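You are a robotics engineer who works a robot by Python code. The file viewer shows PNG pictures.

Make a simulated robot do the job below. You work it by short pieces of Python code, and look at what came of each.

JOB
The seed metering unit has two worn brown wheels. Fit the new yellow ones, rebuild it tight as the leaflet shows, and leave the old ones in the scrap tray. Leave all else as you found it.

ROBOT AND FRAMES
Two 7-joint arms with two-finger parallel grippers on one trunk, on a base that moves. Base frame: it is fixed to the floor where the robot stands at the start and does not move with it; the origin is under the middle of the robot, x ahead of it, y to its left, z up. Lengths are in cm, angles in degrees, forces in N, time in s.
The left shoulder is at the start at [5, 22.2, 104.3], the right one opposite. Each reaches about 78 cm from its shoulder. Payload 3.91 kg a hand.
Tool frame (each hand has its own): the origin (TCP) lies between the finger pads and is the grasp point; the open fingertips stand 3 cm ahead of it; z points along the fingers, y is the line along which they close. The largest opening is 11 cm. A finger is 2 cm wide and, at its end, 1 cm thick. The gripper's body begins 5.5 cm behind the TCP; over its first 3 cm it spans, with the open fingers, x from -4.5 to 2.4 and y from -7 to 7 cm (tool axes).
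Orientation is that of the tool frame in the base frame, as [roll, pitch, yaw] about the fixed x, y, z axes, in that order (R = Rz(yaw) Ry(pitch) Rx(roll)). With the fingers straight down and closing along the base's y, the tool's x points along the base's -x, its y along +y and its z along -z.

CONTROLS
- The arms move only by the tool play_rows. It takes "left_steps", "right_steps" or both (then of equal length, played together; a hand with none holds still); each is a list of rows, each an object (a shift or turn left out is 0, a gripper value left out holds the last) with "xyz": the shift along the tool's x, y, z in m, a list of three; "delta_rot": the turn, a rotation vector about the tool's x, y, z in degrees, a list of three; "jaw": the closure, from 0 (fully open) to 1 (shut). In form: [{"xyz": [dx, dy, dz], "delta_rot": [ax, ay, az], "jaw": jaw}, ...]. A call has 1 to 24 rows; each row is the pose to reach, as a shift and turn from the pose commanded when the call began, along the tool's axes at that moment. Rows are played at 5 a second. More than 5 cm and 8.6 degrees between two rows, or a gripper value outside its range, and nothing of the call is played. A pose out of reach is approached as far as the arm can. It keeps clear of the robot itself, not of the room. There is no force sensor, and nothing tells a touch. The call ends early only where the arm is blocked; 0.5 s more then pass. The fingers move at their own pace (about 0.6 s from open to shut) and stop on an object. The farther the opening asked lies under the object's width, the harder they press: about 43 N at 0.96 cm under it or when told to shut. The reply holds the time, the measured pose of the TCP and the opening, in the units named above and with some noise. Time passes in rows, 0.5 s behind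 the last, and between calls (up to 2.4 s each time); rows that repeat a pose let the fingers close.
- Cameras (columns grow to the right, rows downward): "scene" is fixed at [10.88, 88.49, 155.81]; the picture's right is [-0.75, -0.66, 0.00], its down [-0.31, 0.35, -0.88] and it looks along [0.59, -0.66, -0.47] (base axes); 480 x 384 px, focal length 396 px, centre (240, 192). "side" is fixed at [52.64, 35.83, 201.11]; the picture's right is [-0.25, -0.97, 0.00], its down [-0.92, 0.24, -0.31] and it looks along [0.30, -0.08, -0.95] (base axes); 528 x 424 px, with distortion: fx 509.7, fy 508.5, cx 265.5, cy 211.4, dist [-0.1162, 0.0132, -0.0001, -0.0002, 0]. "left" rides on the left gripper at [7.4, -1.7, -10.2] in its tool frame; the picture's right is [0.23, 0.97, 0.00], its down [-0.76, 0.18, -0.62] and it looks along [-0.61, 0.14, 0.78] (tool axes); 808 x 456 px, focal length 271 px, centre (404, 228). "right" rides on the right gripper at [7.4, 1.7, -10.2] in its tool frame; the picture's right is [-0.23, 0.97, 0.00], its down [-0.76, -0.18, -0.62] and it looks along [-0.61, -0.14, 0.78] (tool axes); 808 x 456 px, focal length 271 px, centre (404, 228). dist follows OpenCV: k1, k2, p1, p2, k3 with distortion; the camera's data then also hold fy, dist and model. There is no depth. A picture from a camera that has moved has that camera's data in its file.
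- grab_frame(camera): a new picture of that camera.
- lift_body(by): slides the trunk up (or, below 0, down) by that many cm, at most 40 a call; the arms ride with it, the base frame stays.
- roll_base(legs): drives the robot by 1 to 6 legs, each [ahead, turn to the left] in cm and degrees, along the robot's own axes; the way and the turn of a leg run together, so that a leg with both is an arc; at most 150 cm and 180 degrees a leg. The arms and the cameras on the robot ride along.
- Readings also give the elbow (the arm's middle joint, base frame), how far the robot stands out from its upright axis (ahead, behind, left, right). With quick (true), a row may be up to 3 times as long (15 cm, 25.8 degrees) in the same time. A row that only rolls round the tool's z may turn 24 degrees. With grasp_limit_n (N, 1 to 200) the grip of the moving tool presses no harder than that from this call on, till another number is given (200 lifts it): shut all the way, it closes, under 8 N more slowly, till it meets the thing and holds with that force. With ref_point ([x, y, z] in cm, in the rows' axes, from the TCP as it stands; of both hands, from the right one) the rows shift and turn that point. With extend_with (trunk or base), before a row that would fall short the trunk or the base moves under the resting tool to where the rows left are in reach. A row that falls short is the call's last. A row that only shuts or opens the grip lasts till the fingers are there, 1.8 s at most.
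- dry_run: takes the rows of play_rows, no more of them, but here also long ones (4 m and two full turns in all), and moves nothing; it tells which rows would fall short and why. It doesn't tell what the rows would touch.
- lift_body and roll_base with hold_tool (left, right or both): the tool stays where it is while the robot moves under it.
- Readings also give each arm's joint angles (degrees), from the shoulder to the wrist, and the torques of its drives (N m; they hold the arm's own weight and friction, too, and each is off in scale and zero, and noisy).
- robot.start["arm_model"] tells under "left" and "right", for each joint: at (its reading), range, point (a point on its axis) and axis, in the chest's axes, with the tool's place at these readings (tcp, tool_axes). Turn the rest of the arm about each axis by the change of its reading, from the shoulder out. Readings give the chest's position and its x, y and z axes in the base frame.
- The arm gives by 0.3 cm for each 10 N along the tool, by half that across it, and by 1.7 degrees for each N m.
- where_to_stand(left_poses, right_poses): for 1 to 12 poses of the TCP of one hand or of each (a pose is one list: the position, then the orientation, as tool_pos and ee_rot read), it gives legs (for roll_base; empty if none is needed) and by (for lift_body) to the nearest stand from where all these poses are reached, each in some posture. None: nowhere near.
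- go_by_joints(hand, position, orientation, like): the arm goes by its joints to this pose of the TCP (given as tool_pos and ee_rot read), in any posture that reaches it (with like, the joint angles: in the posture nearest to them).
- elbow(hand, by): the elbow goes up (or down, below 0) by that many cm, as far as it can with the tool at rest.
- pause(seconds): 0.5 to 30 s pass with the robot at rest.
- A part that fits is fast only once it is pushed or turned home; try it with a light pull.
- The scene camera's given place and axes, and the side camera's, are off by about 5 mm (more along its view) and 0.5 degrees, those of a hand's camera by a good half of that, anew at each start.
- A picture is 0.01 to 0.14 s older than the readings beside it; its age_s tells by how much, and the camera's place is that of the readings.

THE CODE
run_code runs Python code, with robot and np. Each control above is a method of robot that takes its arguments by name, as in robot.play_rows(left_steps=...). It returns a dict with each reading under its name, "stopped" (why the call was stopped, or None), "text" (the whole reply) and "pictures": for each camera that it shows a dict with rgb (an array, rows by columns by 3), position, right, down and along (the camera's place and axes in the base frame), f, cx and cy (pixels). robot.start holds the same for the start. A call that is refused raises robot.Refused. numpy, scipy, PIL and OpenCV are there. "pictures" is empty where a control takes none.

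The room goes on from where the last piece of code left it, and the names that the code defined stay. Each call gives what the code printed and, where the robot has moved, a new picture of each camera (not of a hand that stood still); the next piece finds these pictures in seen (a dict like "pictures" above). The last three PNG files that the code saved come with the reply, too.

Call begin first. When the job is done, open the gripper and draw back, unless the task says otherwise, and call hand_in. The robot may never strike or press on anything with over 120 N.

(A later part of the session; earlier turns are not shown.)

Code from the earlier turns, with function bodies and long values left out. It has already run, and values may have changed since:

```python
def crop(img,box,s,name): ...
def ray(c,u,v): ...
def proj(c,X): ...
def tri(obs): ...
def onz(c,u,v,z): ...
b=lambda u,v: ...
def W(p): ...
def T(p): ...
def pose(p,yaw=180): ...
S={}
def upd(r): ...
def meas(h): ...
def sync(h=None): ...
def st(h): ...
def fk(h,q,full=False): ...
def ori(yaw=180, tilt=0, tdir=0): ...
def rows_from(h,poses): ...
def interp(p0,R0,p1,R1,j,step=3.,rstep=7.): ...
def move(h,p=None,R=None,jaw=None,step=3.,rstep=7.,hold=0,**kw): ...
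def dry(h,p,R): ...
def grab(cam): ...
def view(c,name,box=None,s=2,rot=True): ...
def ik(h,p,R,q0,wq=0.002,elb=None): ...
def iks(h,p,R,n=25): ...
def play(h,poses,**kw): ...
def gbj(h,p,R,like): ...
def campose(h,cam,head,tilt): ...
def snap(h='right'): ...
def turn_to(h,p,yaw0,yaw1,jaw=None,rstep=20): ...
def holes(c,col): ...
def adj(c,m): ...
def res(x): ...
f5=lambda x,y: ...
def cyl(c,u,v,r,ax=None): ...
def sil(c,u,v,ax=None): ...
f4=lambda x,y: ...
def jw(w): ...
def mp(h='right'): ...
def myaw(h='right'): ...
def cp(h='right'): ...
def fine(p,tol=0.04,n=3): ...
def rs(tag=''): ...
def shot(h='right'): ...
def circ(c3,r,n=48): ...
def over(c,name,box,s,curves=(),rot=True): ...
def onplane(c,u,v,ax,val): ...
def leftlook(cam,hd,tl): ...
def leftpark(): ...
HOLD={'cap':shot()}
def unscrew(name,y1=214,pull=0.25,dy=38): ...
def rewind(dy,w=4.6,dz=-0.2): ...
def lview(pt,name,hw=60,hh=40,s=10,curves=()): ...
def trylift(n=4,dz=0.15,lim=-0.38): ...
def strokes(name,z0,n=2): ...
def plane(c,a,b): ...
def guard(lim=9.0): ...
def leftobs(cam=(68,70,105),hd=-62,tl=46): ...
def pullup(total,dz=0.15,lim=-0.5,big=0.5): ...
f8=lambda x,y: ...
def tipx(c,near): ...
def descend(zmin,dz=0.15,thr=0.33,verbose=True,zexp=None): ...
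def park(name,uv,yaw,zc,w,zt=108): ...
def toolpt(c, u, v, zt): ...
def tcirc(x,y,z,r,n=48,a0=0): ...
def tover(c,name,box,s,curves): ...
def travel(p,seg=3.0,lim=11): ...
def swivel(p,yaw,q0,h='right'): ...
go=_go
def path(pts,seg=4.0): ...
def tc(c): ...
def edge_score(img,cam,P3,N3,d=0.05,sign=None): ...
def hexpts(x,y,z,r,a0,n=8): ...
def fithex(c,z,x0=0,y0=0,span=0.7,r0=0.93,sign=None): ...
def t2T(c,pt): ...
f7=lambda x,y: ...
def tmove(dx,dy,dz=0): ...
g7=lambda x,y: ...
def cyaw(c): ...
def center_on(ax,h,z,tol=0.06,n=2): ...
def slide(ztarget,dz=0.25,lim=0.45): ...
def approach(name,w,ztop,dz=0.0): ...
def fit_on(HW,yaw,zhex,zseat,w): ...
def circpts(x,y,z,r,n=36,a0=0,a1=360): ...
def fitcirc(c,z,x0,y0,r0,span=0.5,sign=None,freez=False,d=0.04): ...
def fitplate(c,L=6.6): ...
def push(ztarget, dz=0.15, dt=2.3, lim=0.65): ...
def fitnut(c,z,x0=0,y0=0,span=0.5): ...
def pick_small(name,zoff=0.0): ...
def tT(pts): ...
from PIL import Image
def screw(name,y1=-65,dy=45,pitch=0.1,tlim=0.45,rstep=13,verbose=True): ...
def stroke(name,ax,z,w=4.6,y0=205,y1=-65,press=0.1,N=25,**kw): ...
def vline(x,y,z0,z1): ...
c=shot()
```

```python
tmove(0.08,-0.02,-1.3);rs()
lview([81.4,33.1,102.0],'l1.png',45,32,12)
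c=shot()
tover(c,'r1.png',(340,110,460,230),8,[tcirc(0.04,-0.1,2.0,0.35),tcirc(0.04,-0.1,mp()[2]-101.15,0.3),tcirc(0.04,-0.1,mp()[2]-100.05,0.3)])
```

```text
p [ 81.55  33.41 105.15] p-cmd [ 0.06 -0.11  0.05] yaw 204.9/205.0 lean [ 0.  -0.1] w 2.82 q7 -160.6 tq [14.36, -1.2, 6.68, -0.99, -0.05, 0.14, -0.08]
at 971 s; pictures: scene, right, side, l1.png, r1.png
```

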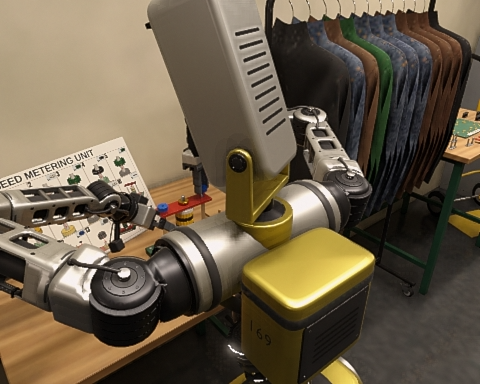

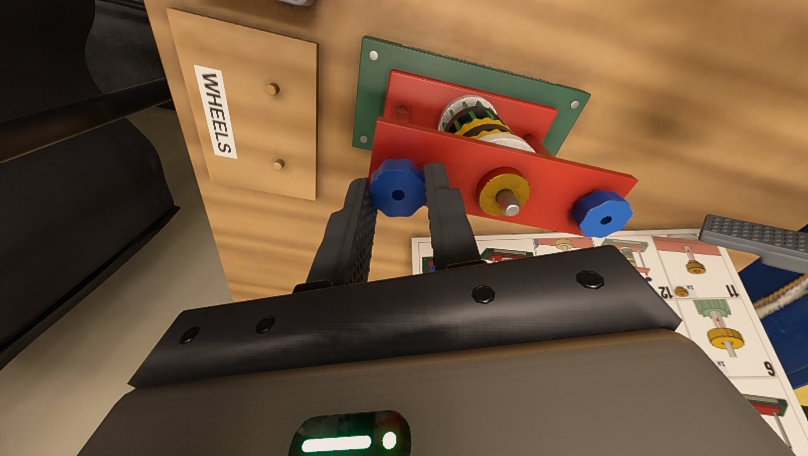

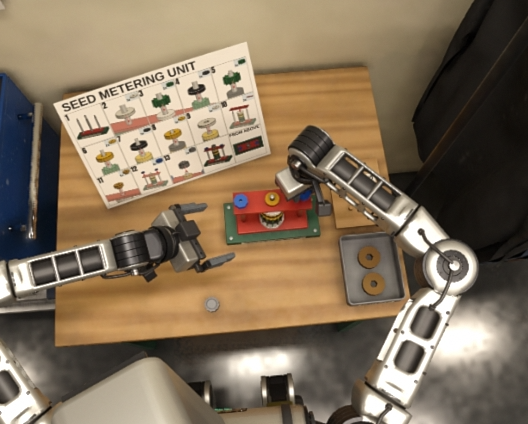

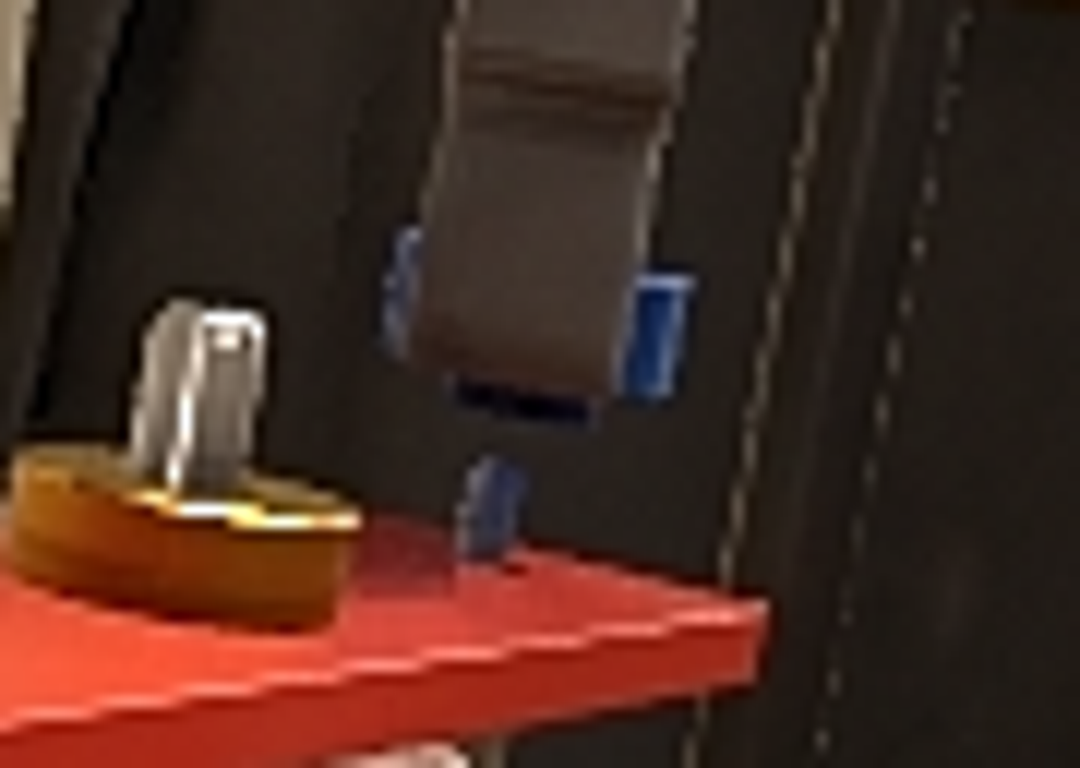

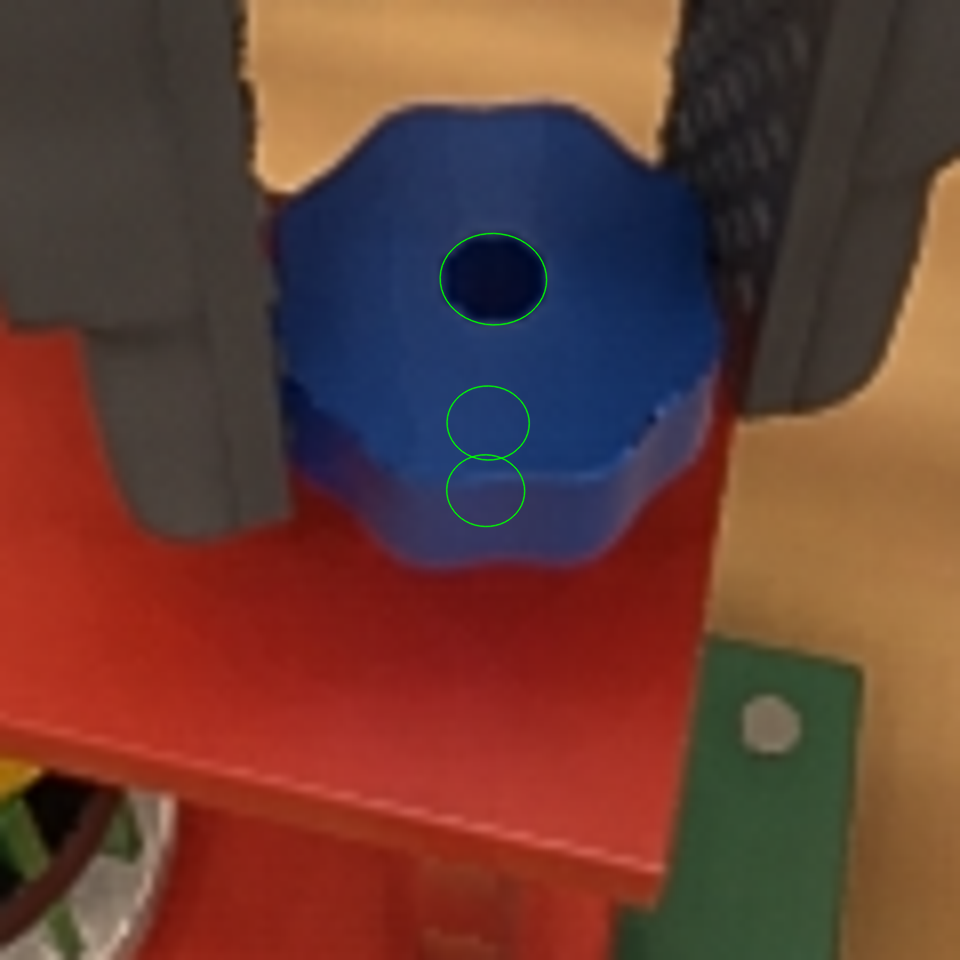

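```python
tmove(-0.1,0.0,0);rs()
r_=push(103.75,0.15);rs()
lview([81.4,33.1,102.0],'l1.png',45,32,12)
```

```text
p [ 81.68  33.43 105.12] p-cmd [ 0.09 -0.13  0.02] yaw 204.9/205.0 lean [-0.  -0.1] w 2.82 q7 -160.7 tq [13.65, -0.72, 6.79, -0.81, -0.1, 0.11, -0.03]
contact [ 81.76  33.42 103.88] lag 0.42 [105.12 104.81 104.77 104.6  104.51 104.35 104.14 104.05 103.89 103.89 103.88] [13.65 14.1  13.84 14.   13.92 13.34 13.47 13.7  12.38 12.19 10.3 ]
 p [ 81.76  33.42 103.88] p-cmd [ 0.18 -0.14  0.28] yaw 204.9/205.0 lean [ 0.  -0.3] w 2.82 q7 -160.6 tq [10.3, -1.49, 5.45, -0.25, -0.02, -0.73, -0.05]
at 976 s; pictures: scene, right, side, l1.png
```

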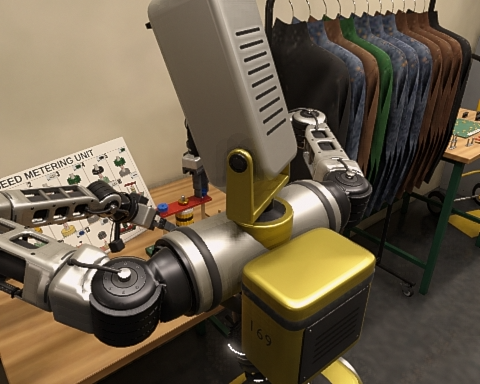

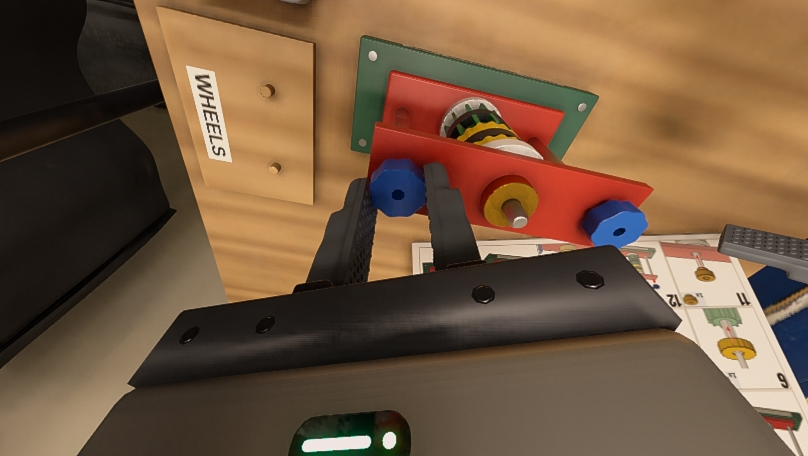

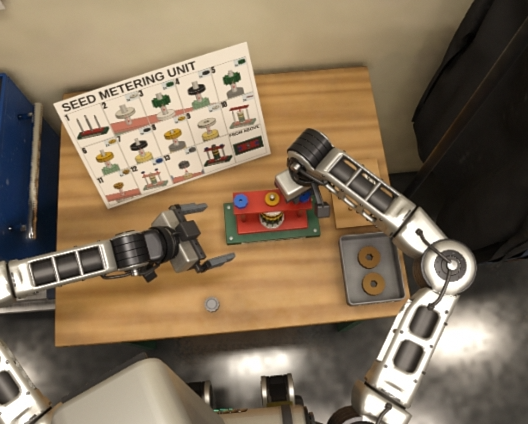

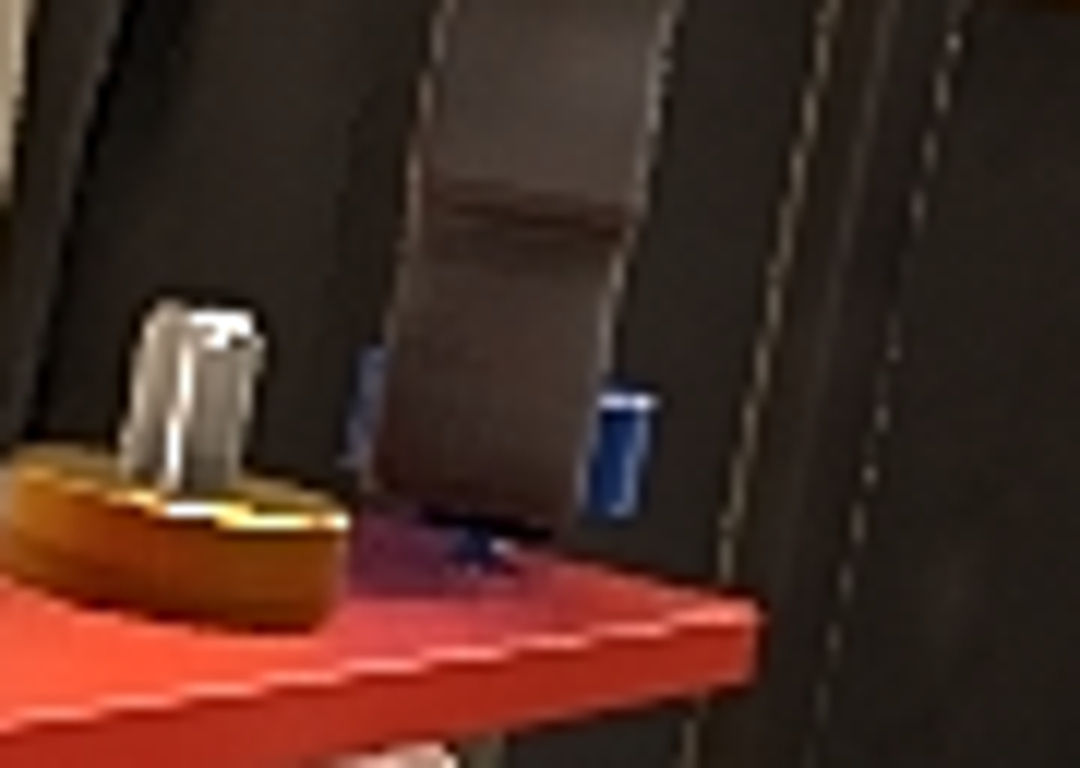

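```python
go(dp=[-0.03,-0.15,0.05]);rs()
t_=screw('R');print(t_,T(S['right_elbow']))
e=mp()-cp();go(dp=[0,0,e[2]]);rs()
f_=trylift(4,0.15,-0.42);print('free' if f_ else 'held');rs()
lview([81.4,33.1,102.0],'l1.png',45,32,12)
```

```text
p [ 81.76  33.42 103.89] p-cmd [0.21 0.01 0.24] yaw 204.9/205.0 lean [ 0.1 -0.2] w 2.82 q7 -160.6 tq [12.1, -0.97, 5.56, -0.42, 0.12, -0.3, -0.03]
 turn 45 p [ 81.77  33.23 103.93] e [ 0.22 -0.18  0.28] lag 0.0 t7 0.03 t1 12.36 w 2.82 q7 -116.1
 turn 90 p [ 81.51  33.11 103.89] e [-0.05 -0.3   0.24] lag -0.1 t7 -0.01 t1 12.69 w 2.82 q7 -71.3
 turn 135 p [ 81.49  33.1  103.91] e [-0.07 -0.32  0.26] lag 0.1 t7 0.03 t1 12.96 w 2.82 q7 -26.6
 turn 180 p [ 81.33  33.31 103.93] e [-0.22 -0.1   0.28] lag 0.1 t7 0.01 t1 13.56 w 2.82 q7 18.5
 turn 225 p [ 81.38  33.32 103.78] e [-0.17 -0.09  0.13] lag 0.0 t7 -0.03 t1 13.81 w 2.82 q7 63.4
 turn 270 p [ 81.52  33.48 103.82] e [-0.04  0.07  0.17] lag 0.4 t7 0.01 t1 13.51 w 2.82 q7 107.6
False [ 59.24  15.39 125.97]
 p [ 81.53  33.49 103.82] p-cmd [-0.03  0.08  0.  ] yaw -64.8/-65.0 lean [-0.4  0.1] w 2.82 q7 107.7 tq [14.25, -1.22, 6.29, -3.05, -1.17, -0.77, -0.05]
  lift [ 81.52  33.48 103.82] -0.15 15.53
  lift [ 81.53  33.49 103.82] -0.3 16.85
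  lift [ 81.53  33.49 103.82] -0.45 18.12
held
 p [ 81.52  33.48 103.82] p-cmd [-0.04  0.07 -0.  ] yaw -64.7/-65.0 lean [-0.4  0.1] w 2.82 q7 107.7 tq [13.92, -0.65, 6.92, -3.3, -1.33, -0.63, -0.02]
at 986 s; pictures: scene, right, side, l1.png
```

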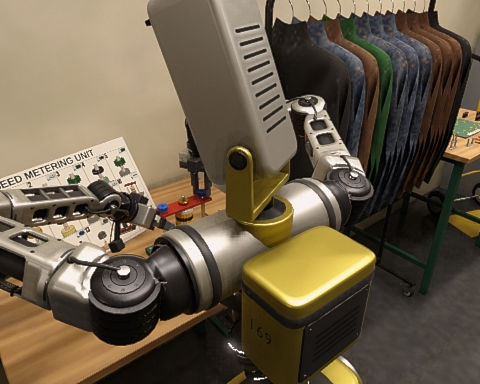

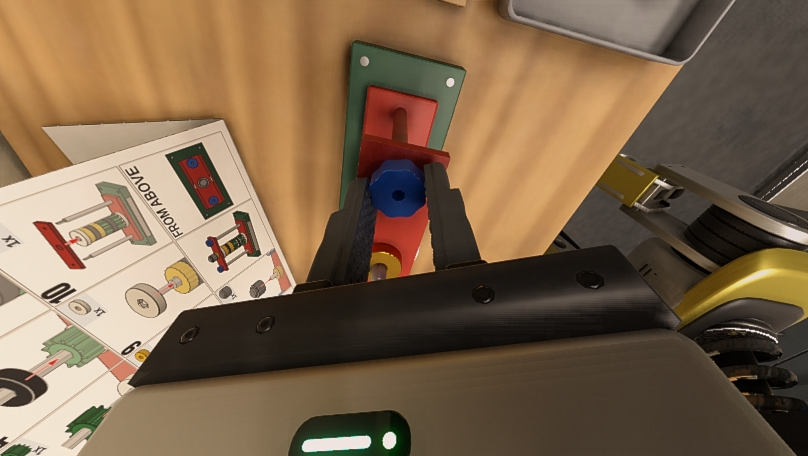

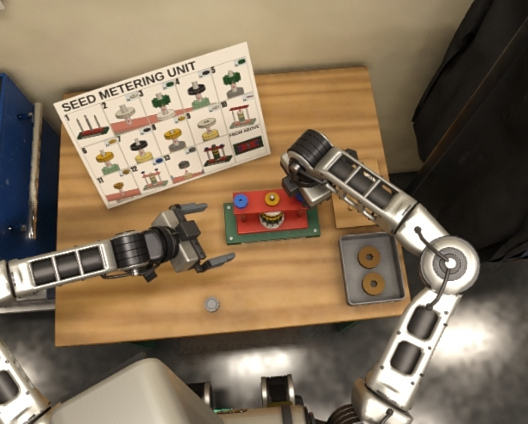

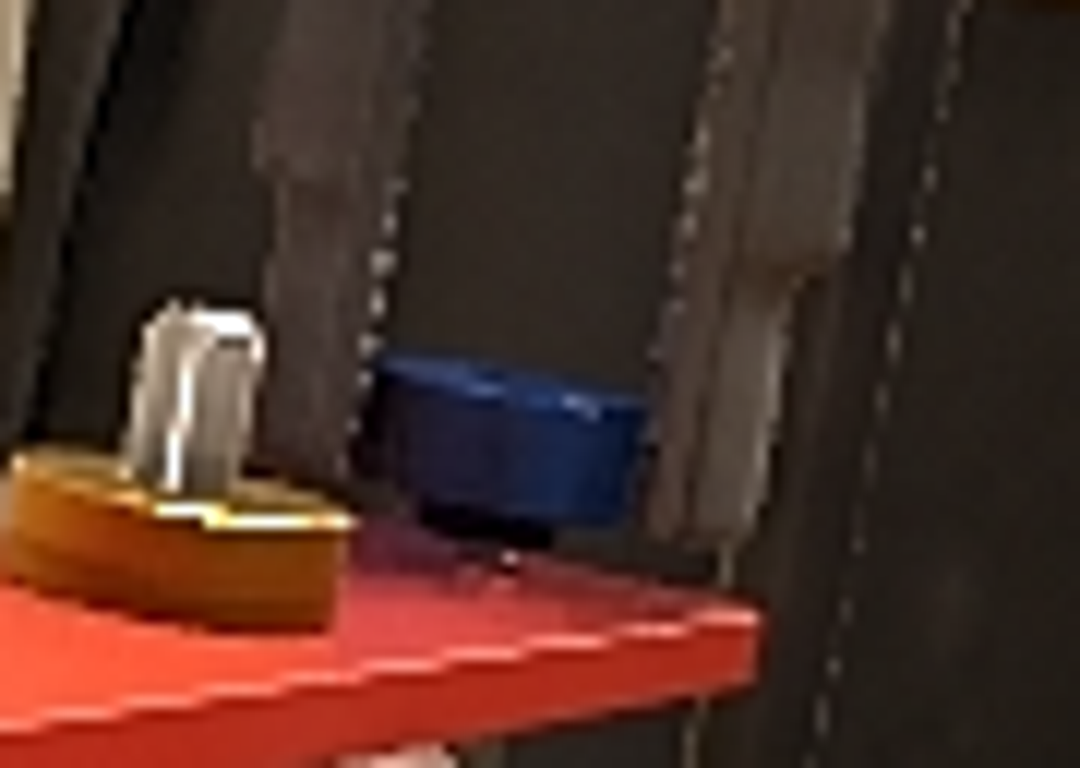

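```python
AR=[81.53,33.29]
for z_,d_ in [(103.8,45),(103.72,45),(103.65,45),(103.58,22.5)]:
    t_=stroke('R',AR,z_,dy=d_,tlim=0.25,press=0.07);print(t_,T(S['right_elbow']))
    if t_: break
lview([81.4,33.1,102.0],'l1.png',45,32,12)
c=shot('right')
tover(c,'r1.png',(340,130,460,230),8,[tcirc(0.0,-0.1,1.9,0.35)])
```

```text
grip p [ 81.53  33.33 103.78] p-cmd [ 0.    0.04 -0.02] yaw 205.2/205.0 lean [-0.   0.1] w 2.87 q7 -160.9 tq [14.29, 0.1, 6.46, -1.71, -0.72, -0.02, -0.02]
 turn 315 p [ 81.53  33.31 103.76] e [-0.    0.02  0.03] lag -0.3 t7 -0.01 t1 12.46 w 2.87 q7 -115.6
 turn 360 p [ 81.52  33.3  103.75] e [-0.01  0.01  0.02] lag -0.2 t7 -0.05 t1 14.46 w 2.87 q7 -70.7
 turn 405 p [ 81.51  33.31 103.74] e [-0.02  0.02  0.01] lag -0.1 t7 0.01 t1 14.8 w 2.87 q7 -25.9
 turn 450 p [ 81.46  33.15 103.72] e [-0.07 -0.14 -0.01] lag 0.1 t7 0.01 t1 16.0 w 2.87 q7 18.6
 turn 495 p [ 81.47  33.17 103.7 ] e [-0.06 -0.12 -0.03] lag -0.4 t7 0.05 t1 15.05 w 2.87 q7 63.4
 turn 540 p [ 81.48  33.18 103.69] e [-0.05 -0.11 -0.04] lag -0.1 t7 -0.02 t1 14.72 w 2.87 q7 108.0
False [ 59.39  15.13 126.04]
grip p [ 81.63  33.23 103.63] p-cmd [ 0.1  -0.06 -0.09] yaw 205.3/205.0 lean [-0.2  0.1] w 2.84 q7 -161.1 tq [14.14, 0.22, 6.91, -1.56, -0.67, 0.04, -0.03]
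 turn 585 p [ 81.65  33.18 103.76] e [ 0.12 -0.11  0.11] lag -0.3 t7 -0.03 t1 13.71 w 2.85 q7 -115.8
 turn 630 p [ 81.55  33.15 103.64] e [ 0.02 -0.14 -0.01] lag -0.2 t7 0.03 t1 15.02 w 2.85 q7 -70.8
 turn 675 p [ 81.44  33.15 103.66] e [-0.09 -0.14  0.01] lag 0.0 t7 -0.01 t1 15.26 w 2.85 q7 -26.1
 turn 720 p [ 81.54  33.08 103.8 ] e [ 0.01 -0.21  0.15] lag -0.2 t7 0.01 t1 14.49 w 2.85 q7 19.0
 turn 765 p [ 81.46  33.23 103.52] e [-0.07 -0.06 -0.13] lag -0.2 t7 -0.01 t1 15.66 w 2.85 q7 63.5
 turn 810 p [ 81.5   33.29 103.5 ] e [-0.03 -0.   -0.15] lag -0.2 t7 0.01 t1 15.89 w 2.85 q7 108.3
False [ 59.41  15.14 125.8 ]
grip p [ 81.6   33.39 103.62] p-cmd [ 0.07  0.1  -0.03] yaw 205.2/205.0 lean [-0.1  0. ] w 2.86 q7 -161.0 tq [14.38, -0.39, 7.0, -1.36, -0.61, 0.11, -0.04]
 turn 855 p [ 81.64  33.28 103.6 ] e [ 0.11 -0.01  0.02] lag -0.1 t7 0.01 t1 14.34 w 2.86 q7 -115.7
 turn 900 p [ 81.59  33.12 103.79] e [ 0.06 -0.17  0.21] lag -0.2 t7 0.03 t1 14.22 w 2.86 q7 -70.8
 turn 945 p [ 81.4   33.17 103.59] e [-0.13 -0.12  0.01] lag -0.3 t7 0.06 t1 14.73 w 2.86 q7 -25.9
 turn 990 p [ 81.44  33.15 103.5 ] e [-0.09 -0.14 -0.08] lag -0.2 t7 0.03 t1 15.32 w 2.86 q7 18.8
 turn 1035 p [ 81.37  33.31 103.57] e [-0.16  0.02 -0.01] lag -0.1 t7 -0.04 t1 15.1 w 2.86 q7 63.3
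 turn 1080 p [ 81.54  33.26 103.36] e [ 0.01 -0.03 -0.22] lag -0.1 t7 0.01 t1 14.99 w 2.86 q7 108.0
False [ 59.24  15.66 125.73]
grip p [ 81.66  33.19 103.52] p-cmd [ 0.13 -0.1  -0.06] yaw 205.2/205.0 lean [-0.   0.1] w 2.84 q7 -160.8 tq [13.87, 0.05, 6.64, -0.49, -0.14, 0.06, -0.04]
 turn 1102.5 p [ 81.66  33.16 103.52] e [ 0.13 -0.13  0.01] lag -0.3 t7 0.04 t1 13.55 w 2.85 q7 -138.0
 turn 1125.0 p [ 81.59  33.11 103.54] e [ 0.06 -0.18  0.03] lag -0.1 t7 0.04 t1 14.04 w 2.85 q7 -115.7
 turn 1147.5 p [ 81.57  33.08 103.53] e [ 0.04 -0.21  0.02] lag -0.2 t7 0.01 t1 14.52 w 2.85 q7 -93.2
 turn 1170.0 p [ 81.58  33.17 103.52] e [ 0.05 -0.12  0.01] lag -0.2 t7 0.01 t1 14.54 w 2.85 q7 -70.8
 turn 1192.5 p [ 81.54  33.16 103.51] e [ 0.01 -0.13  0.  ] lag -0.3 t7 0.04 t1 15.3 w 2.85 q7 -48.1
 turn 1215.0 p [ 81.54  33.23 103.42] e [ 0.01 -0.06 -0.09] lag 0.0 t7 0.05 t1 16.31 w 2.85 q7 -25.9
 turn 1237.5 p [ 81.51  33.25 103.41] e [-0.02 -0.04 -0.1 ] lag -0.1 t7 0.04 t1 15.49 w 2.85 q7 -3.8
 turn 1260.0 p [ 81.36  33.17 103.43] e [-0.17 -0.12 -0.08] lag -0.2 t7 0.04 t1 14.59 w 2.85 q7 18.8
 turn 1282.5 p [ 81.35  33.2  103.43] e [-0.18 -0.09 -0.08] lag 0.0 t7 -0.02 t1 15.56 w 2.85 q7 40.8
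 turn 1305.0 p [ 81.46  33.19 103.56] e [-0.07 -0.1   0.05] lag 0.0 t7 -0.01 t1 15.51 w 2.85 q7 63.4
 turn 1327.5 p [ 81.47  33.21 103.55] e [-0.06 -0.08  0.04] lag 0.1 t7 0.06 t1 15.84 w 2.85 q7 85.8
 turn 1350.0 p [ 81.5   33.24 103.55] e [-0.03 -0.05  0.04] lag 0.0 t7 -0.01 t1 16.85 w 2.85 q7 108.0
False [ 59.29  15.18 125.83]
at 1037 s; pictures: scene, right, side, l1.png, r1.png
```

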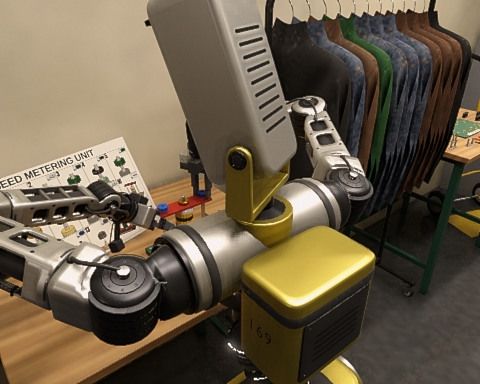

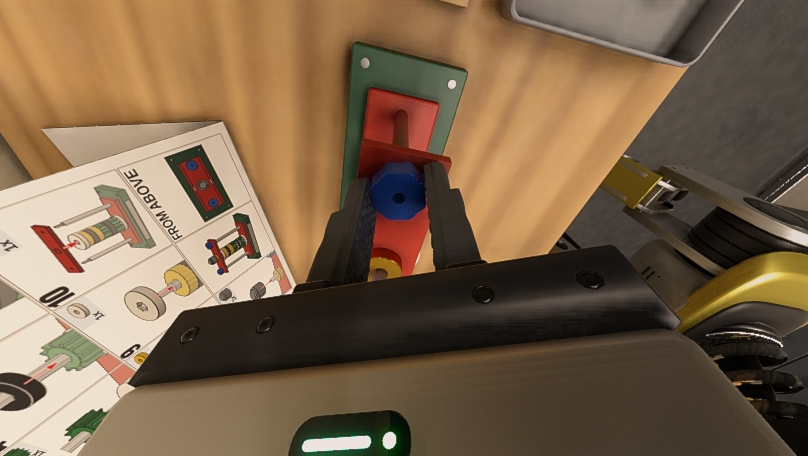

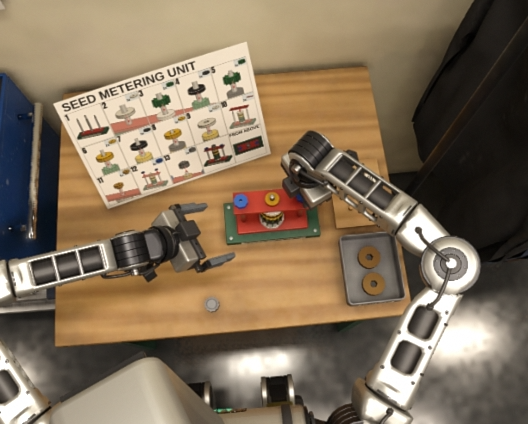

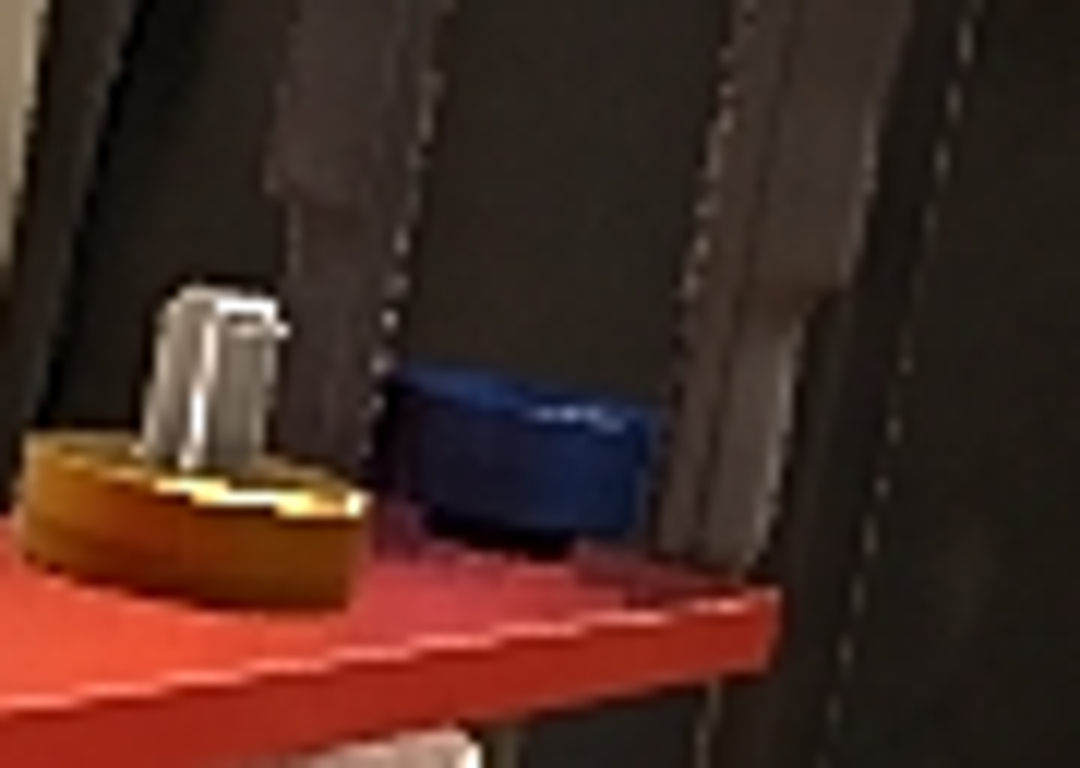

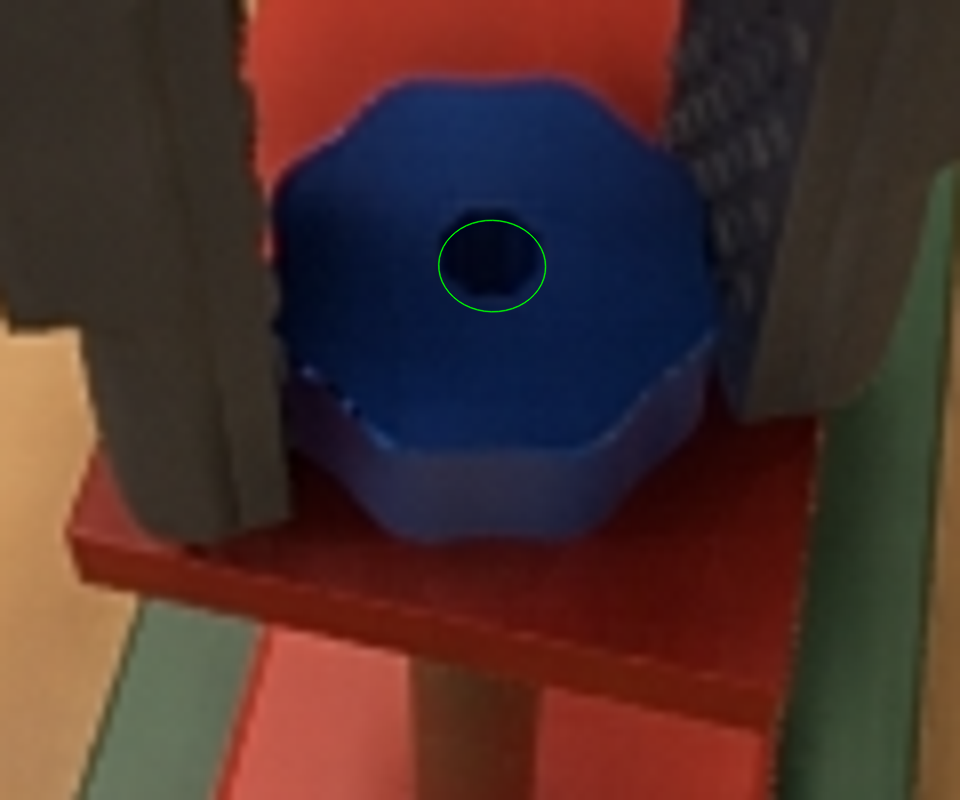

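```python
t_=stroke('R',[81.53,33.24],103.56,dy=7.5,tlim=0.38,y1=10,press=0.05);print(t_)
lview([81.4,33.1,102.0],'l1.png',45,32,12)
c=shot('right')
tover(c,'r1.png',(340,130,460,230),8,[tcirc(0.0,-0.1,1.9,0.35)])
```

```text
grip p [ 81.58  33.27 103.5 ] p-cmd [ 0.05  0.03 -0.06] yaw 204.8/205.0 lean [-0.3 -0. ] w 2.86 q7 -160.6 tq [14.3, 0.35, 6.45, -1.4, -0.68, 0.03, 0.01]
 turn 1357.5 p [ 81.59  33.26 103.5 ] e [ 0.06  0.02 -0.01] lag 0.3 t7 0.0 t1 14.91 w 2.86 q7 -153.6
 turn 1365.0 p [ 81.59  33.25 103.49] e [ 0.06  0.01 -0.02] lag 0.3 t7 0.02 t1 14.28 w 2.86 q7 -146.1
 turn 1372.5 p [ 81.59  33.24 103.49] e [ 0.06  0.   -0.02] lag 0.4 t7 -0.01 t1 14.05 w 2.86 q7 -138.8
 turn 1380.0 p [ 81.58  33.23 103.49] e [ 0.05 -0.01 -0.02] lag 0.2 t7 0.02 t1 14.22 w 2.86 q7 -131.3
 turn 1387.5 p [ 81.58  33.22 103.49] e [ 0.05 -0.02 -0.02] lag -0.1 t7 0.01 t1 14.35 w 2.86 q7 -123.5
 turn 1395.0 p [ 81.58  33.22 103.49] e [ 0.05 -0.02 -0.02] lag 0.1 t7 -0.02 t1 14.97 w 2.86 q7 -116.0
 turn 1402.5 p [ 81.56  33.28 103.45] e [ 0.03  0.04 -0.06] lag 0.2 t7 0.03 t1 16.08 w 2.86 q7 -108.7
 turn 1410.0 p [ 81.55  33.27 103.45] e [ 0.02  0.03 -0.06] lag 0.2 t7 0.1 t1 15.88 w 2.86 q7 -101.0
 turn 1417.5 p [ 81.56  33.26 103.44] e [ 0.03  0.02 -0.07] lag 0.3 t7 0.07 t1 16.25 w 2.86 q7 -93.7
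 turn 1425.0 p [ 81.55  33.26 103.44] e [ 0.02  0.02 -0.07] lag -0.1 t7 0.1 t1 16.02 w 2.86 q7 -86.0
 turn 1432.5 p [ 81.54  33.24 103.44] e [ 0.01  0.   -0.07] lag 0.3 t7 0.09 t1 15.46 w 2.86 q7 -79.2
 turn 1440.0 p [ 81.53  33.24 103.44] e [-0.    0.   -0.07] lag 0.2 t7 -0.04 t1 13.17 w 2.86 q7 -71.4
 turn 1447.5 p [ 81.52  33.24 103.44] e [-0.01  0.   -0.07] lag 0.2 t7 0.12 t1 13.52 w 2.86 q7 -64.0
 turn 1455.0 p [ 81.47  33.2  103.48] e [-0.06 -0.04 -0.03] lag 0.4 t7 0.11 t1 13.2 w 2.86 q7 -56.7
 turn 1462.5 p [ 81.47  33.2  103.48] e [-0.06 -0.04 -0.03] lag 0.5 t7 0.2 t1 13.37 w 2.87 q7 -49.5
 turn 1470.0 p [ 81.46  33.2  103.48] e [-0.07 -0.04 -0.03] lag 0.3 t7 0.18 t1 14.09 w 2.87 q7 -41.8
 turn 1477.5 p [ 81.45  33.2  103.48] e [-0.08 -0.04 -0.03] lag 0.5 t7 0.16 t1 14.76 w 2.87 q7 -34.3
 turn 1485.0 p [ 81.44  33.2  103.47] e [-0.09 -0.04 -0.04] lag 0.2 t7 0.23 t1 14.67 w 2.87 q7 -26.6
 turn 1492.5 p [ 81.43  33.21 103.47] e [-0.1  -0.03 -0.04] lag 0.6 t7 0.24 t1 13.5 w 2.87 q7 -19.5
 turn 1500.0 p [ 81.43  33.22 103.47] e [-0.1  -0.02 -0.04] lag 0.5 t7 0.25 t1 14.5 w 2.87 q7 -11.9
 turn 1507.5 p [ 81.45  33.25 103.47] e [-0.08  0.01 -0.04] lag 0.4 t7 0.27 t1 14.78 w 2.87 q7 -4.6
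 turn 1515.0 p [ 81.55  33.28 103.4 ] e [ 0.02  0.04 -0.11] lag 0.5 t7 0.28 t1 14.21 w 2.87 q7 2.9
 turn 1522.5 p [ 81.56  33.29 103.4 ] e [ 0.03  0.05 -0.11] lag 0.7 t7 0.28 t1 14.9 w 2.88 q7 10.2
 turn 1530.0 p [ 81.56  33.29 103.39] e [ 0.03  0.05 -0.12] lag 0.5 t7 0.34 t1 13.99 w 2.88 q7 18.0
 turn 1537.5 p [ 81.58  33.3  103.39] e [ 0.05  0.06 -0.12] lag 0.7 t7 0.32 t1 14.88 w 2.88 q7 25.0
 turn 1545.0 p [ 81.58  33.3  103.39] e [ 0.05  0.06 -0.12] lag 0.5 t7 0.34 t1 14.03 w 2.89 q7 32.9
False
at 1058 s; pictures: scene, right, side, l1.png, r1.png
```

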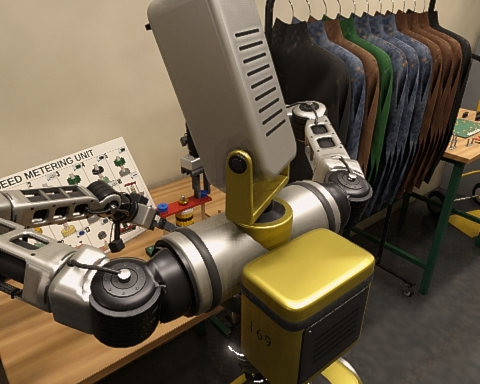

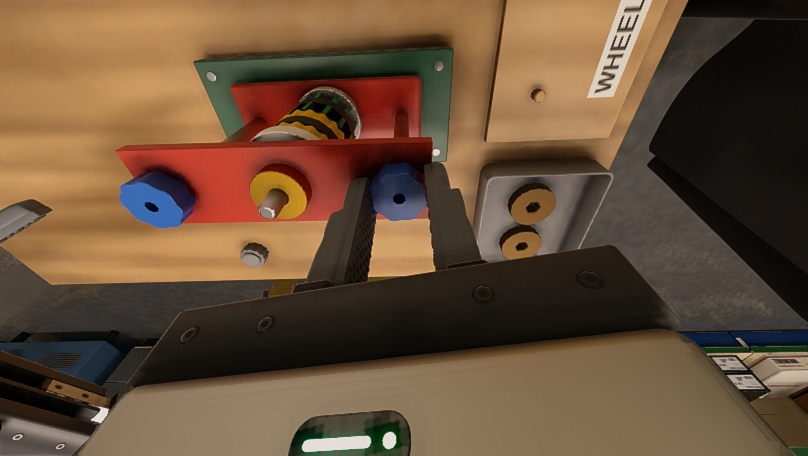

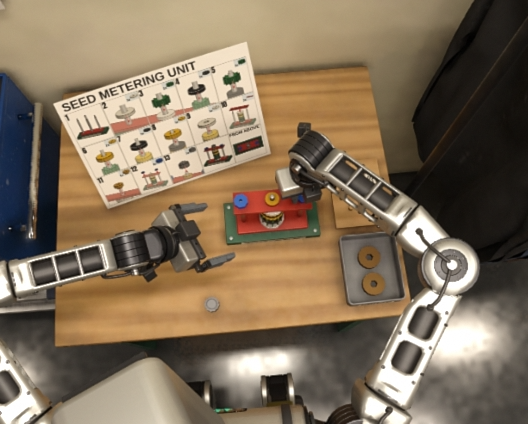

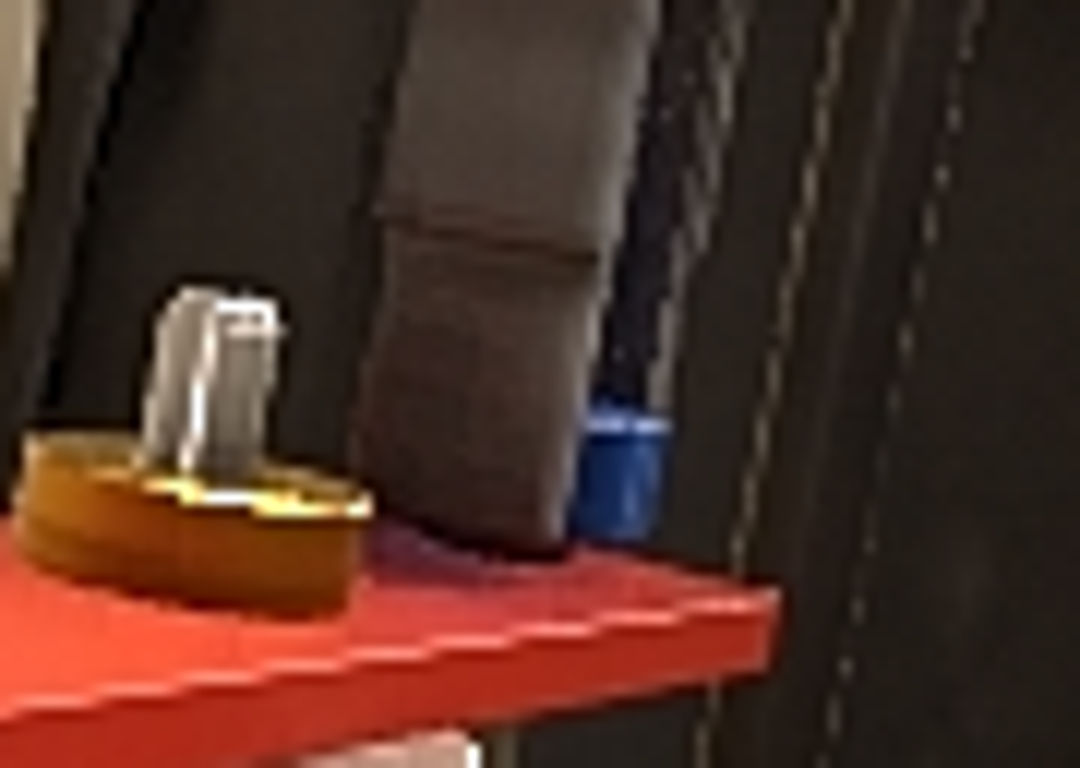

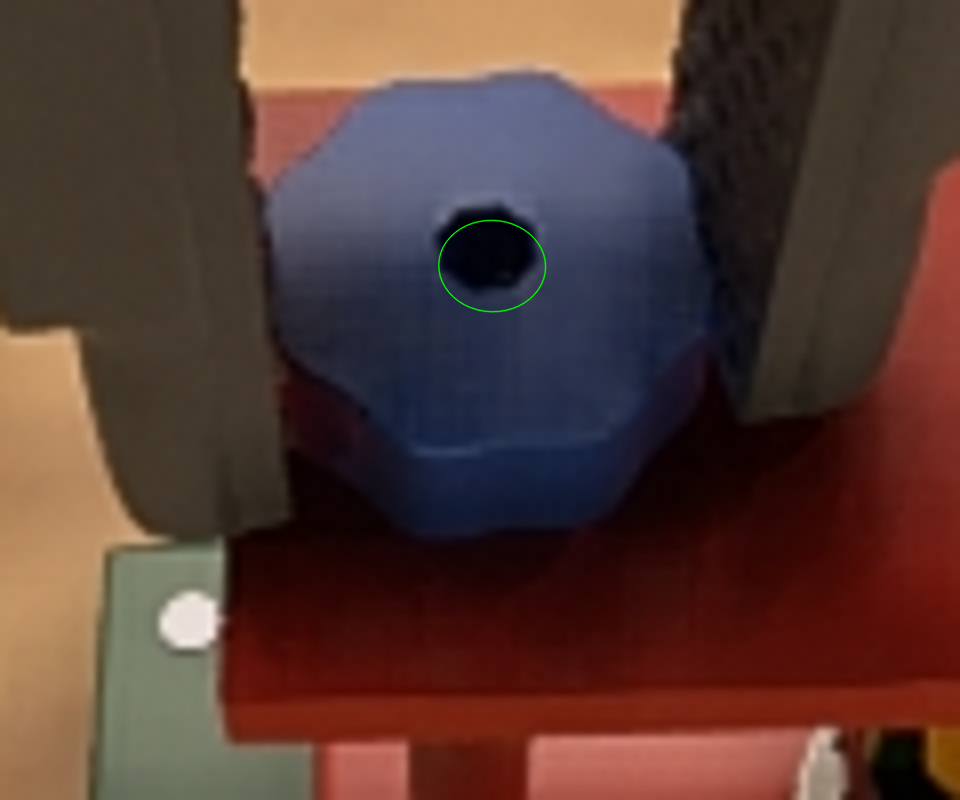

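```python
go(w=4.8,hold=2);go(dp=[0,0,5.2],step=1.5)
lview([81.5,39.7,101.0],'l1.png',70,40,8)
leftpark()
go(yaw=150,rstep=22)
path([[81.5,40,108.7],[72,48,108.7]])
c=approach('cap',5.2,None);rs()
Image.fromarray(c['rgb']).save('r0.png')
ref=HOLD['cap'];print(type(ref))
a=tover(c,None,(335,110,465,235),5,[tcirc(0,-0.1,3.0,1.64)])
b=tover(ref if isinstance(ref,dict) else {'rgb':ref},None,(335,110,465,235),5,[tcirc(0,-0.1,1.4,1.64)])
Image.fromarray(np.hstack([a,b])).save('r1.png')
```

```text
min rack gap 21.0 elbow [ 61.97  20.75 126.64]
 p [63.12 55.11 89.72] p-cmd [-0.24 -0.14 -0.07] yaw 149.8/150.0 lean [ 0.2 -0. ] w 5.18 q7 -51.5 tq [11.38, -0.2, 5.82, 0.2, -0.17, -0.05, -0.03]
<class 'dict'>
at 1074 s; pictures: scene, right, left, side, l1.png, r0.png, r1.png
```

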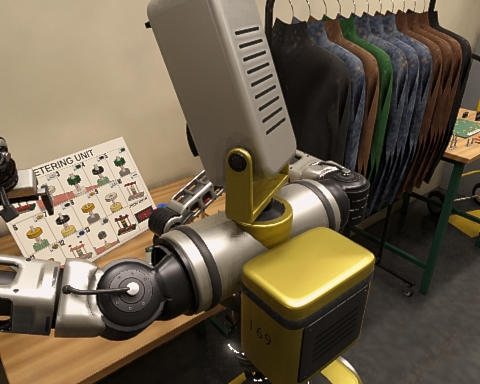

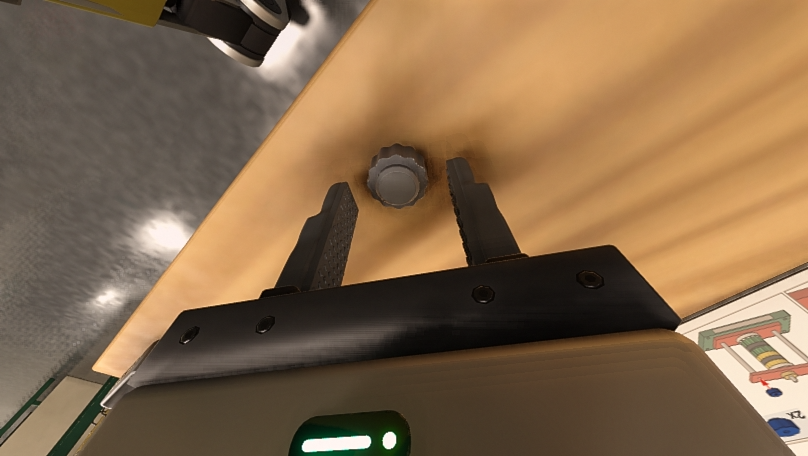

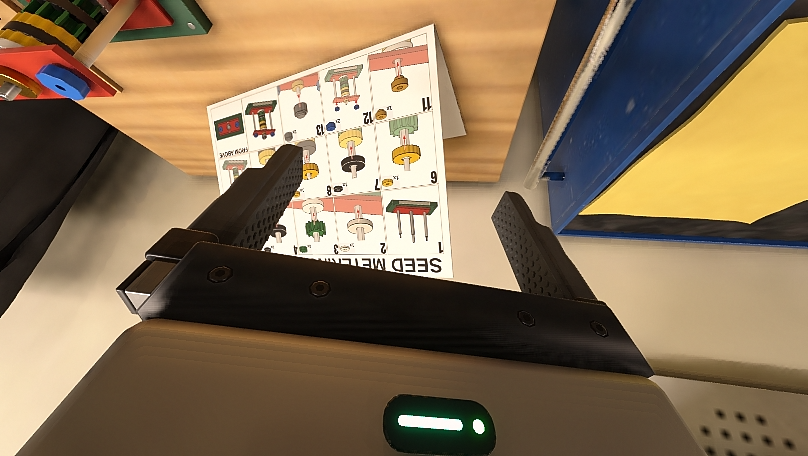

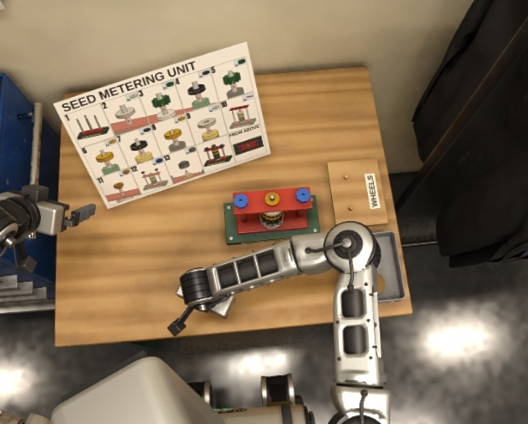

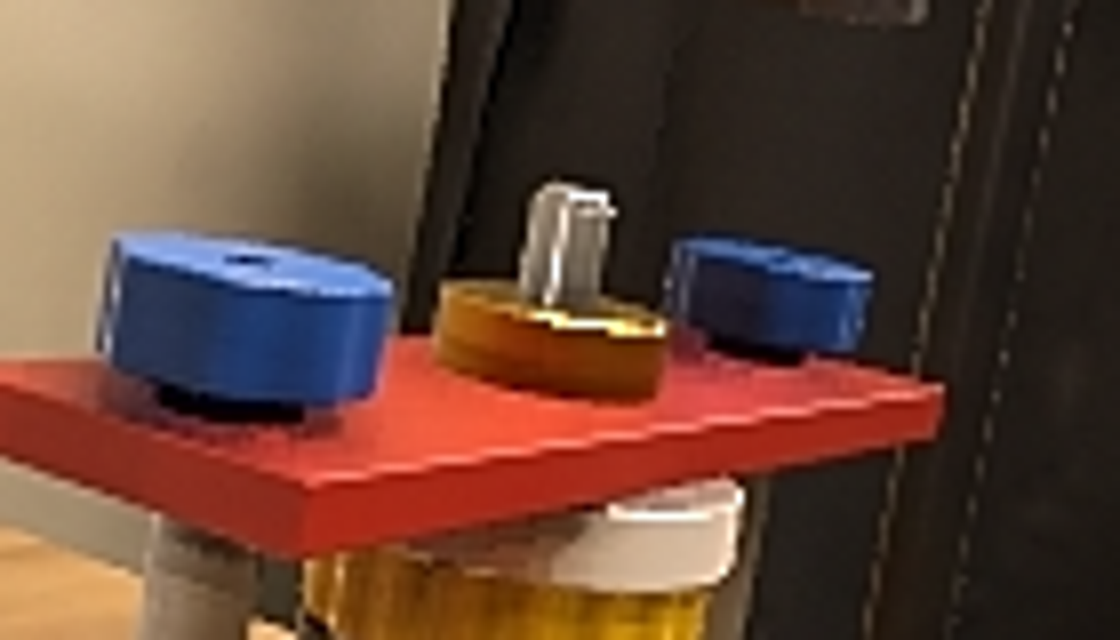

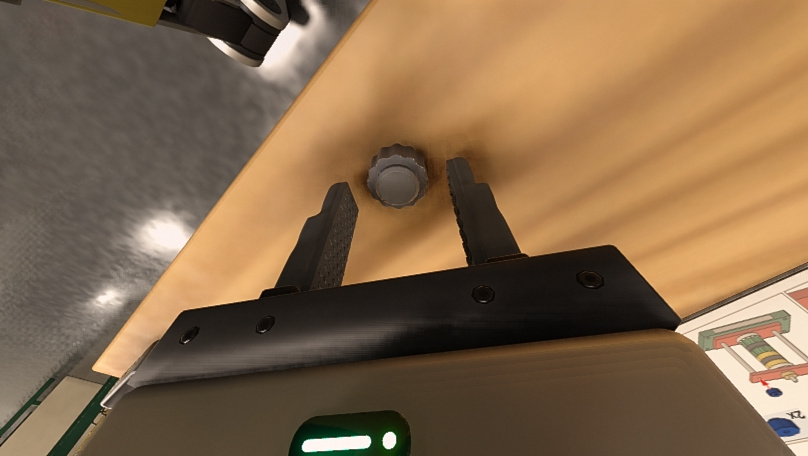

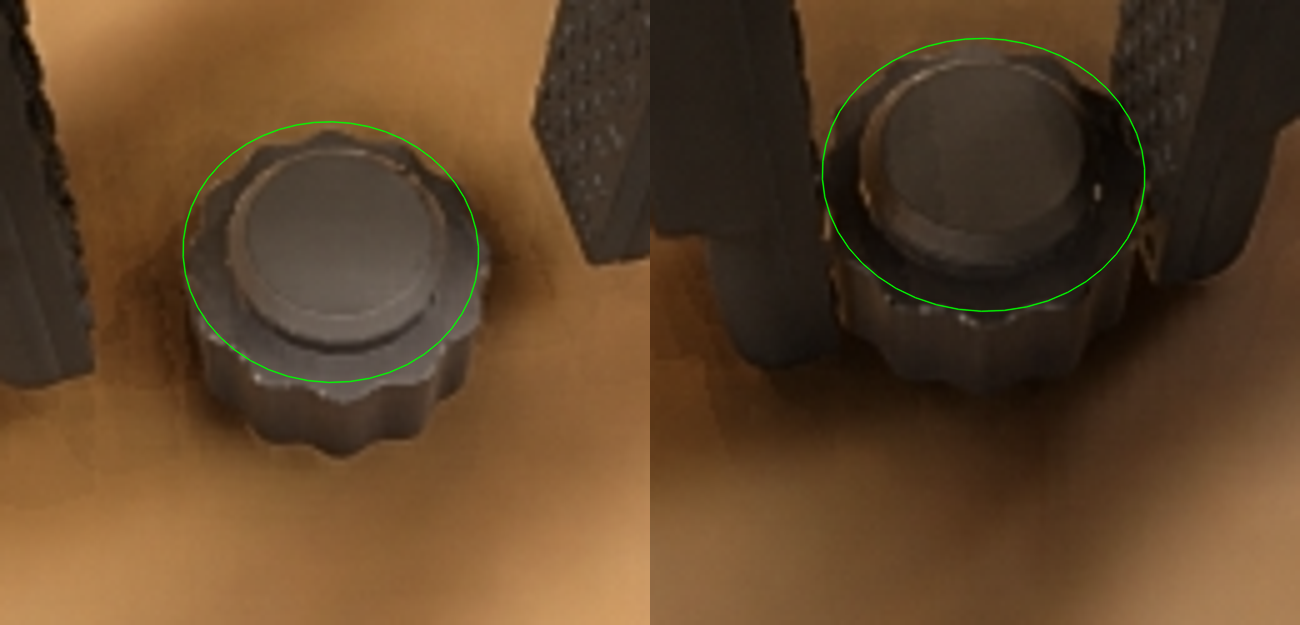

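```python
tmove(0.05,-0.08);rs()
pick_small('cap',0.1);rs()
c=shot()
a=tover(c,None,(335,110,465,235),5,[tcirc(0,-0.1,1.5,1.64),tcirc(0,-0.1,0.9,1.05)])
b=tover(ref,None,(335,110,465,235),5,[tcirc(0,-0.1,1.5,1.64),tcirc(0,-0.1,0.9,1.05)])
Image.fromarray(np.hstack([a,b])).save('r1.png')
```

```text
p [63.15 55.25 89.69] p-cmd [-0.13  0.05 -0.1 ] yaw 149.9/150.0 lean [ 0.2 -0. ] w 5.18 q7 -51.6 tq [11.68, 0.62, 6.5, 0.7, -0.21, -0.02, -0.04]
 p [63.33 55.15 88.36] p-cmd [ 0.06 -0.05  0.06] yaw 149.9/150.0 lean [ 0.2 -0. ] w 5.18 q7 -51.7 tq [11.55, 0.59, 6.12, 0.8, -0.17, 0.07, 0.01]
grip p [63.32 55.15 88.35] p-cmd [ 0.05 -0.05  0.05] yaw 149.8/150.0 lean [ 0.2 -0. ] w 3.28 q7 -51.7 tq [11.55, 0.24, 6.6, 0.46, -0.14, 0.01, -0.01]
 p [ 63.16  55.25 108.56] p-cmd [-0.12  0.05  0.06] yaw 149.9/150.0 lean [ 0.2 -0. ] w 3.27 q7 -55.7 tq [10.96, 1.79, 6.09, -1.82, -0.19, -0.03, -0.07]
at 1080 s; pictures: scene, right, side, r1.png
```

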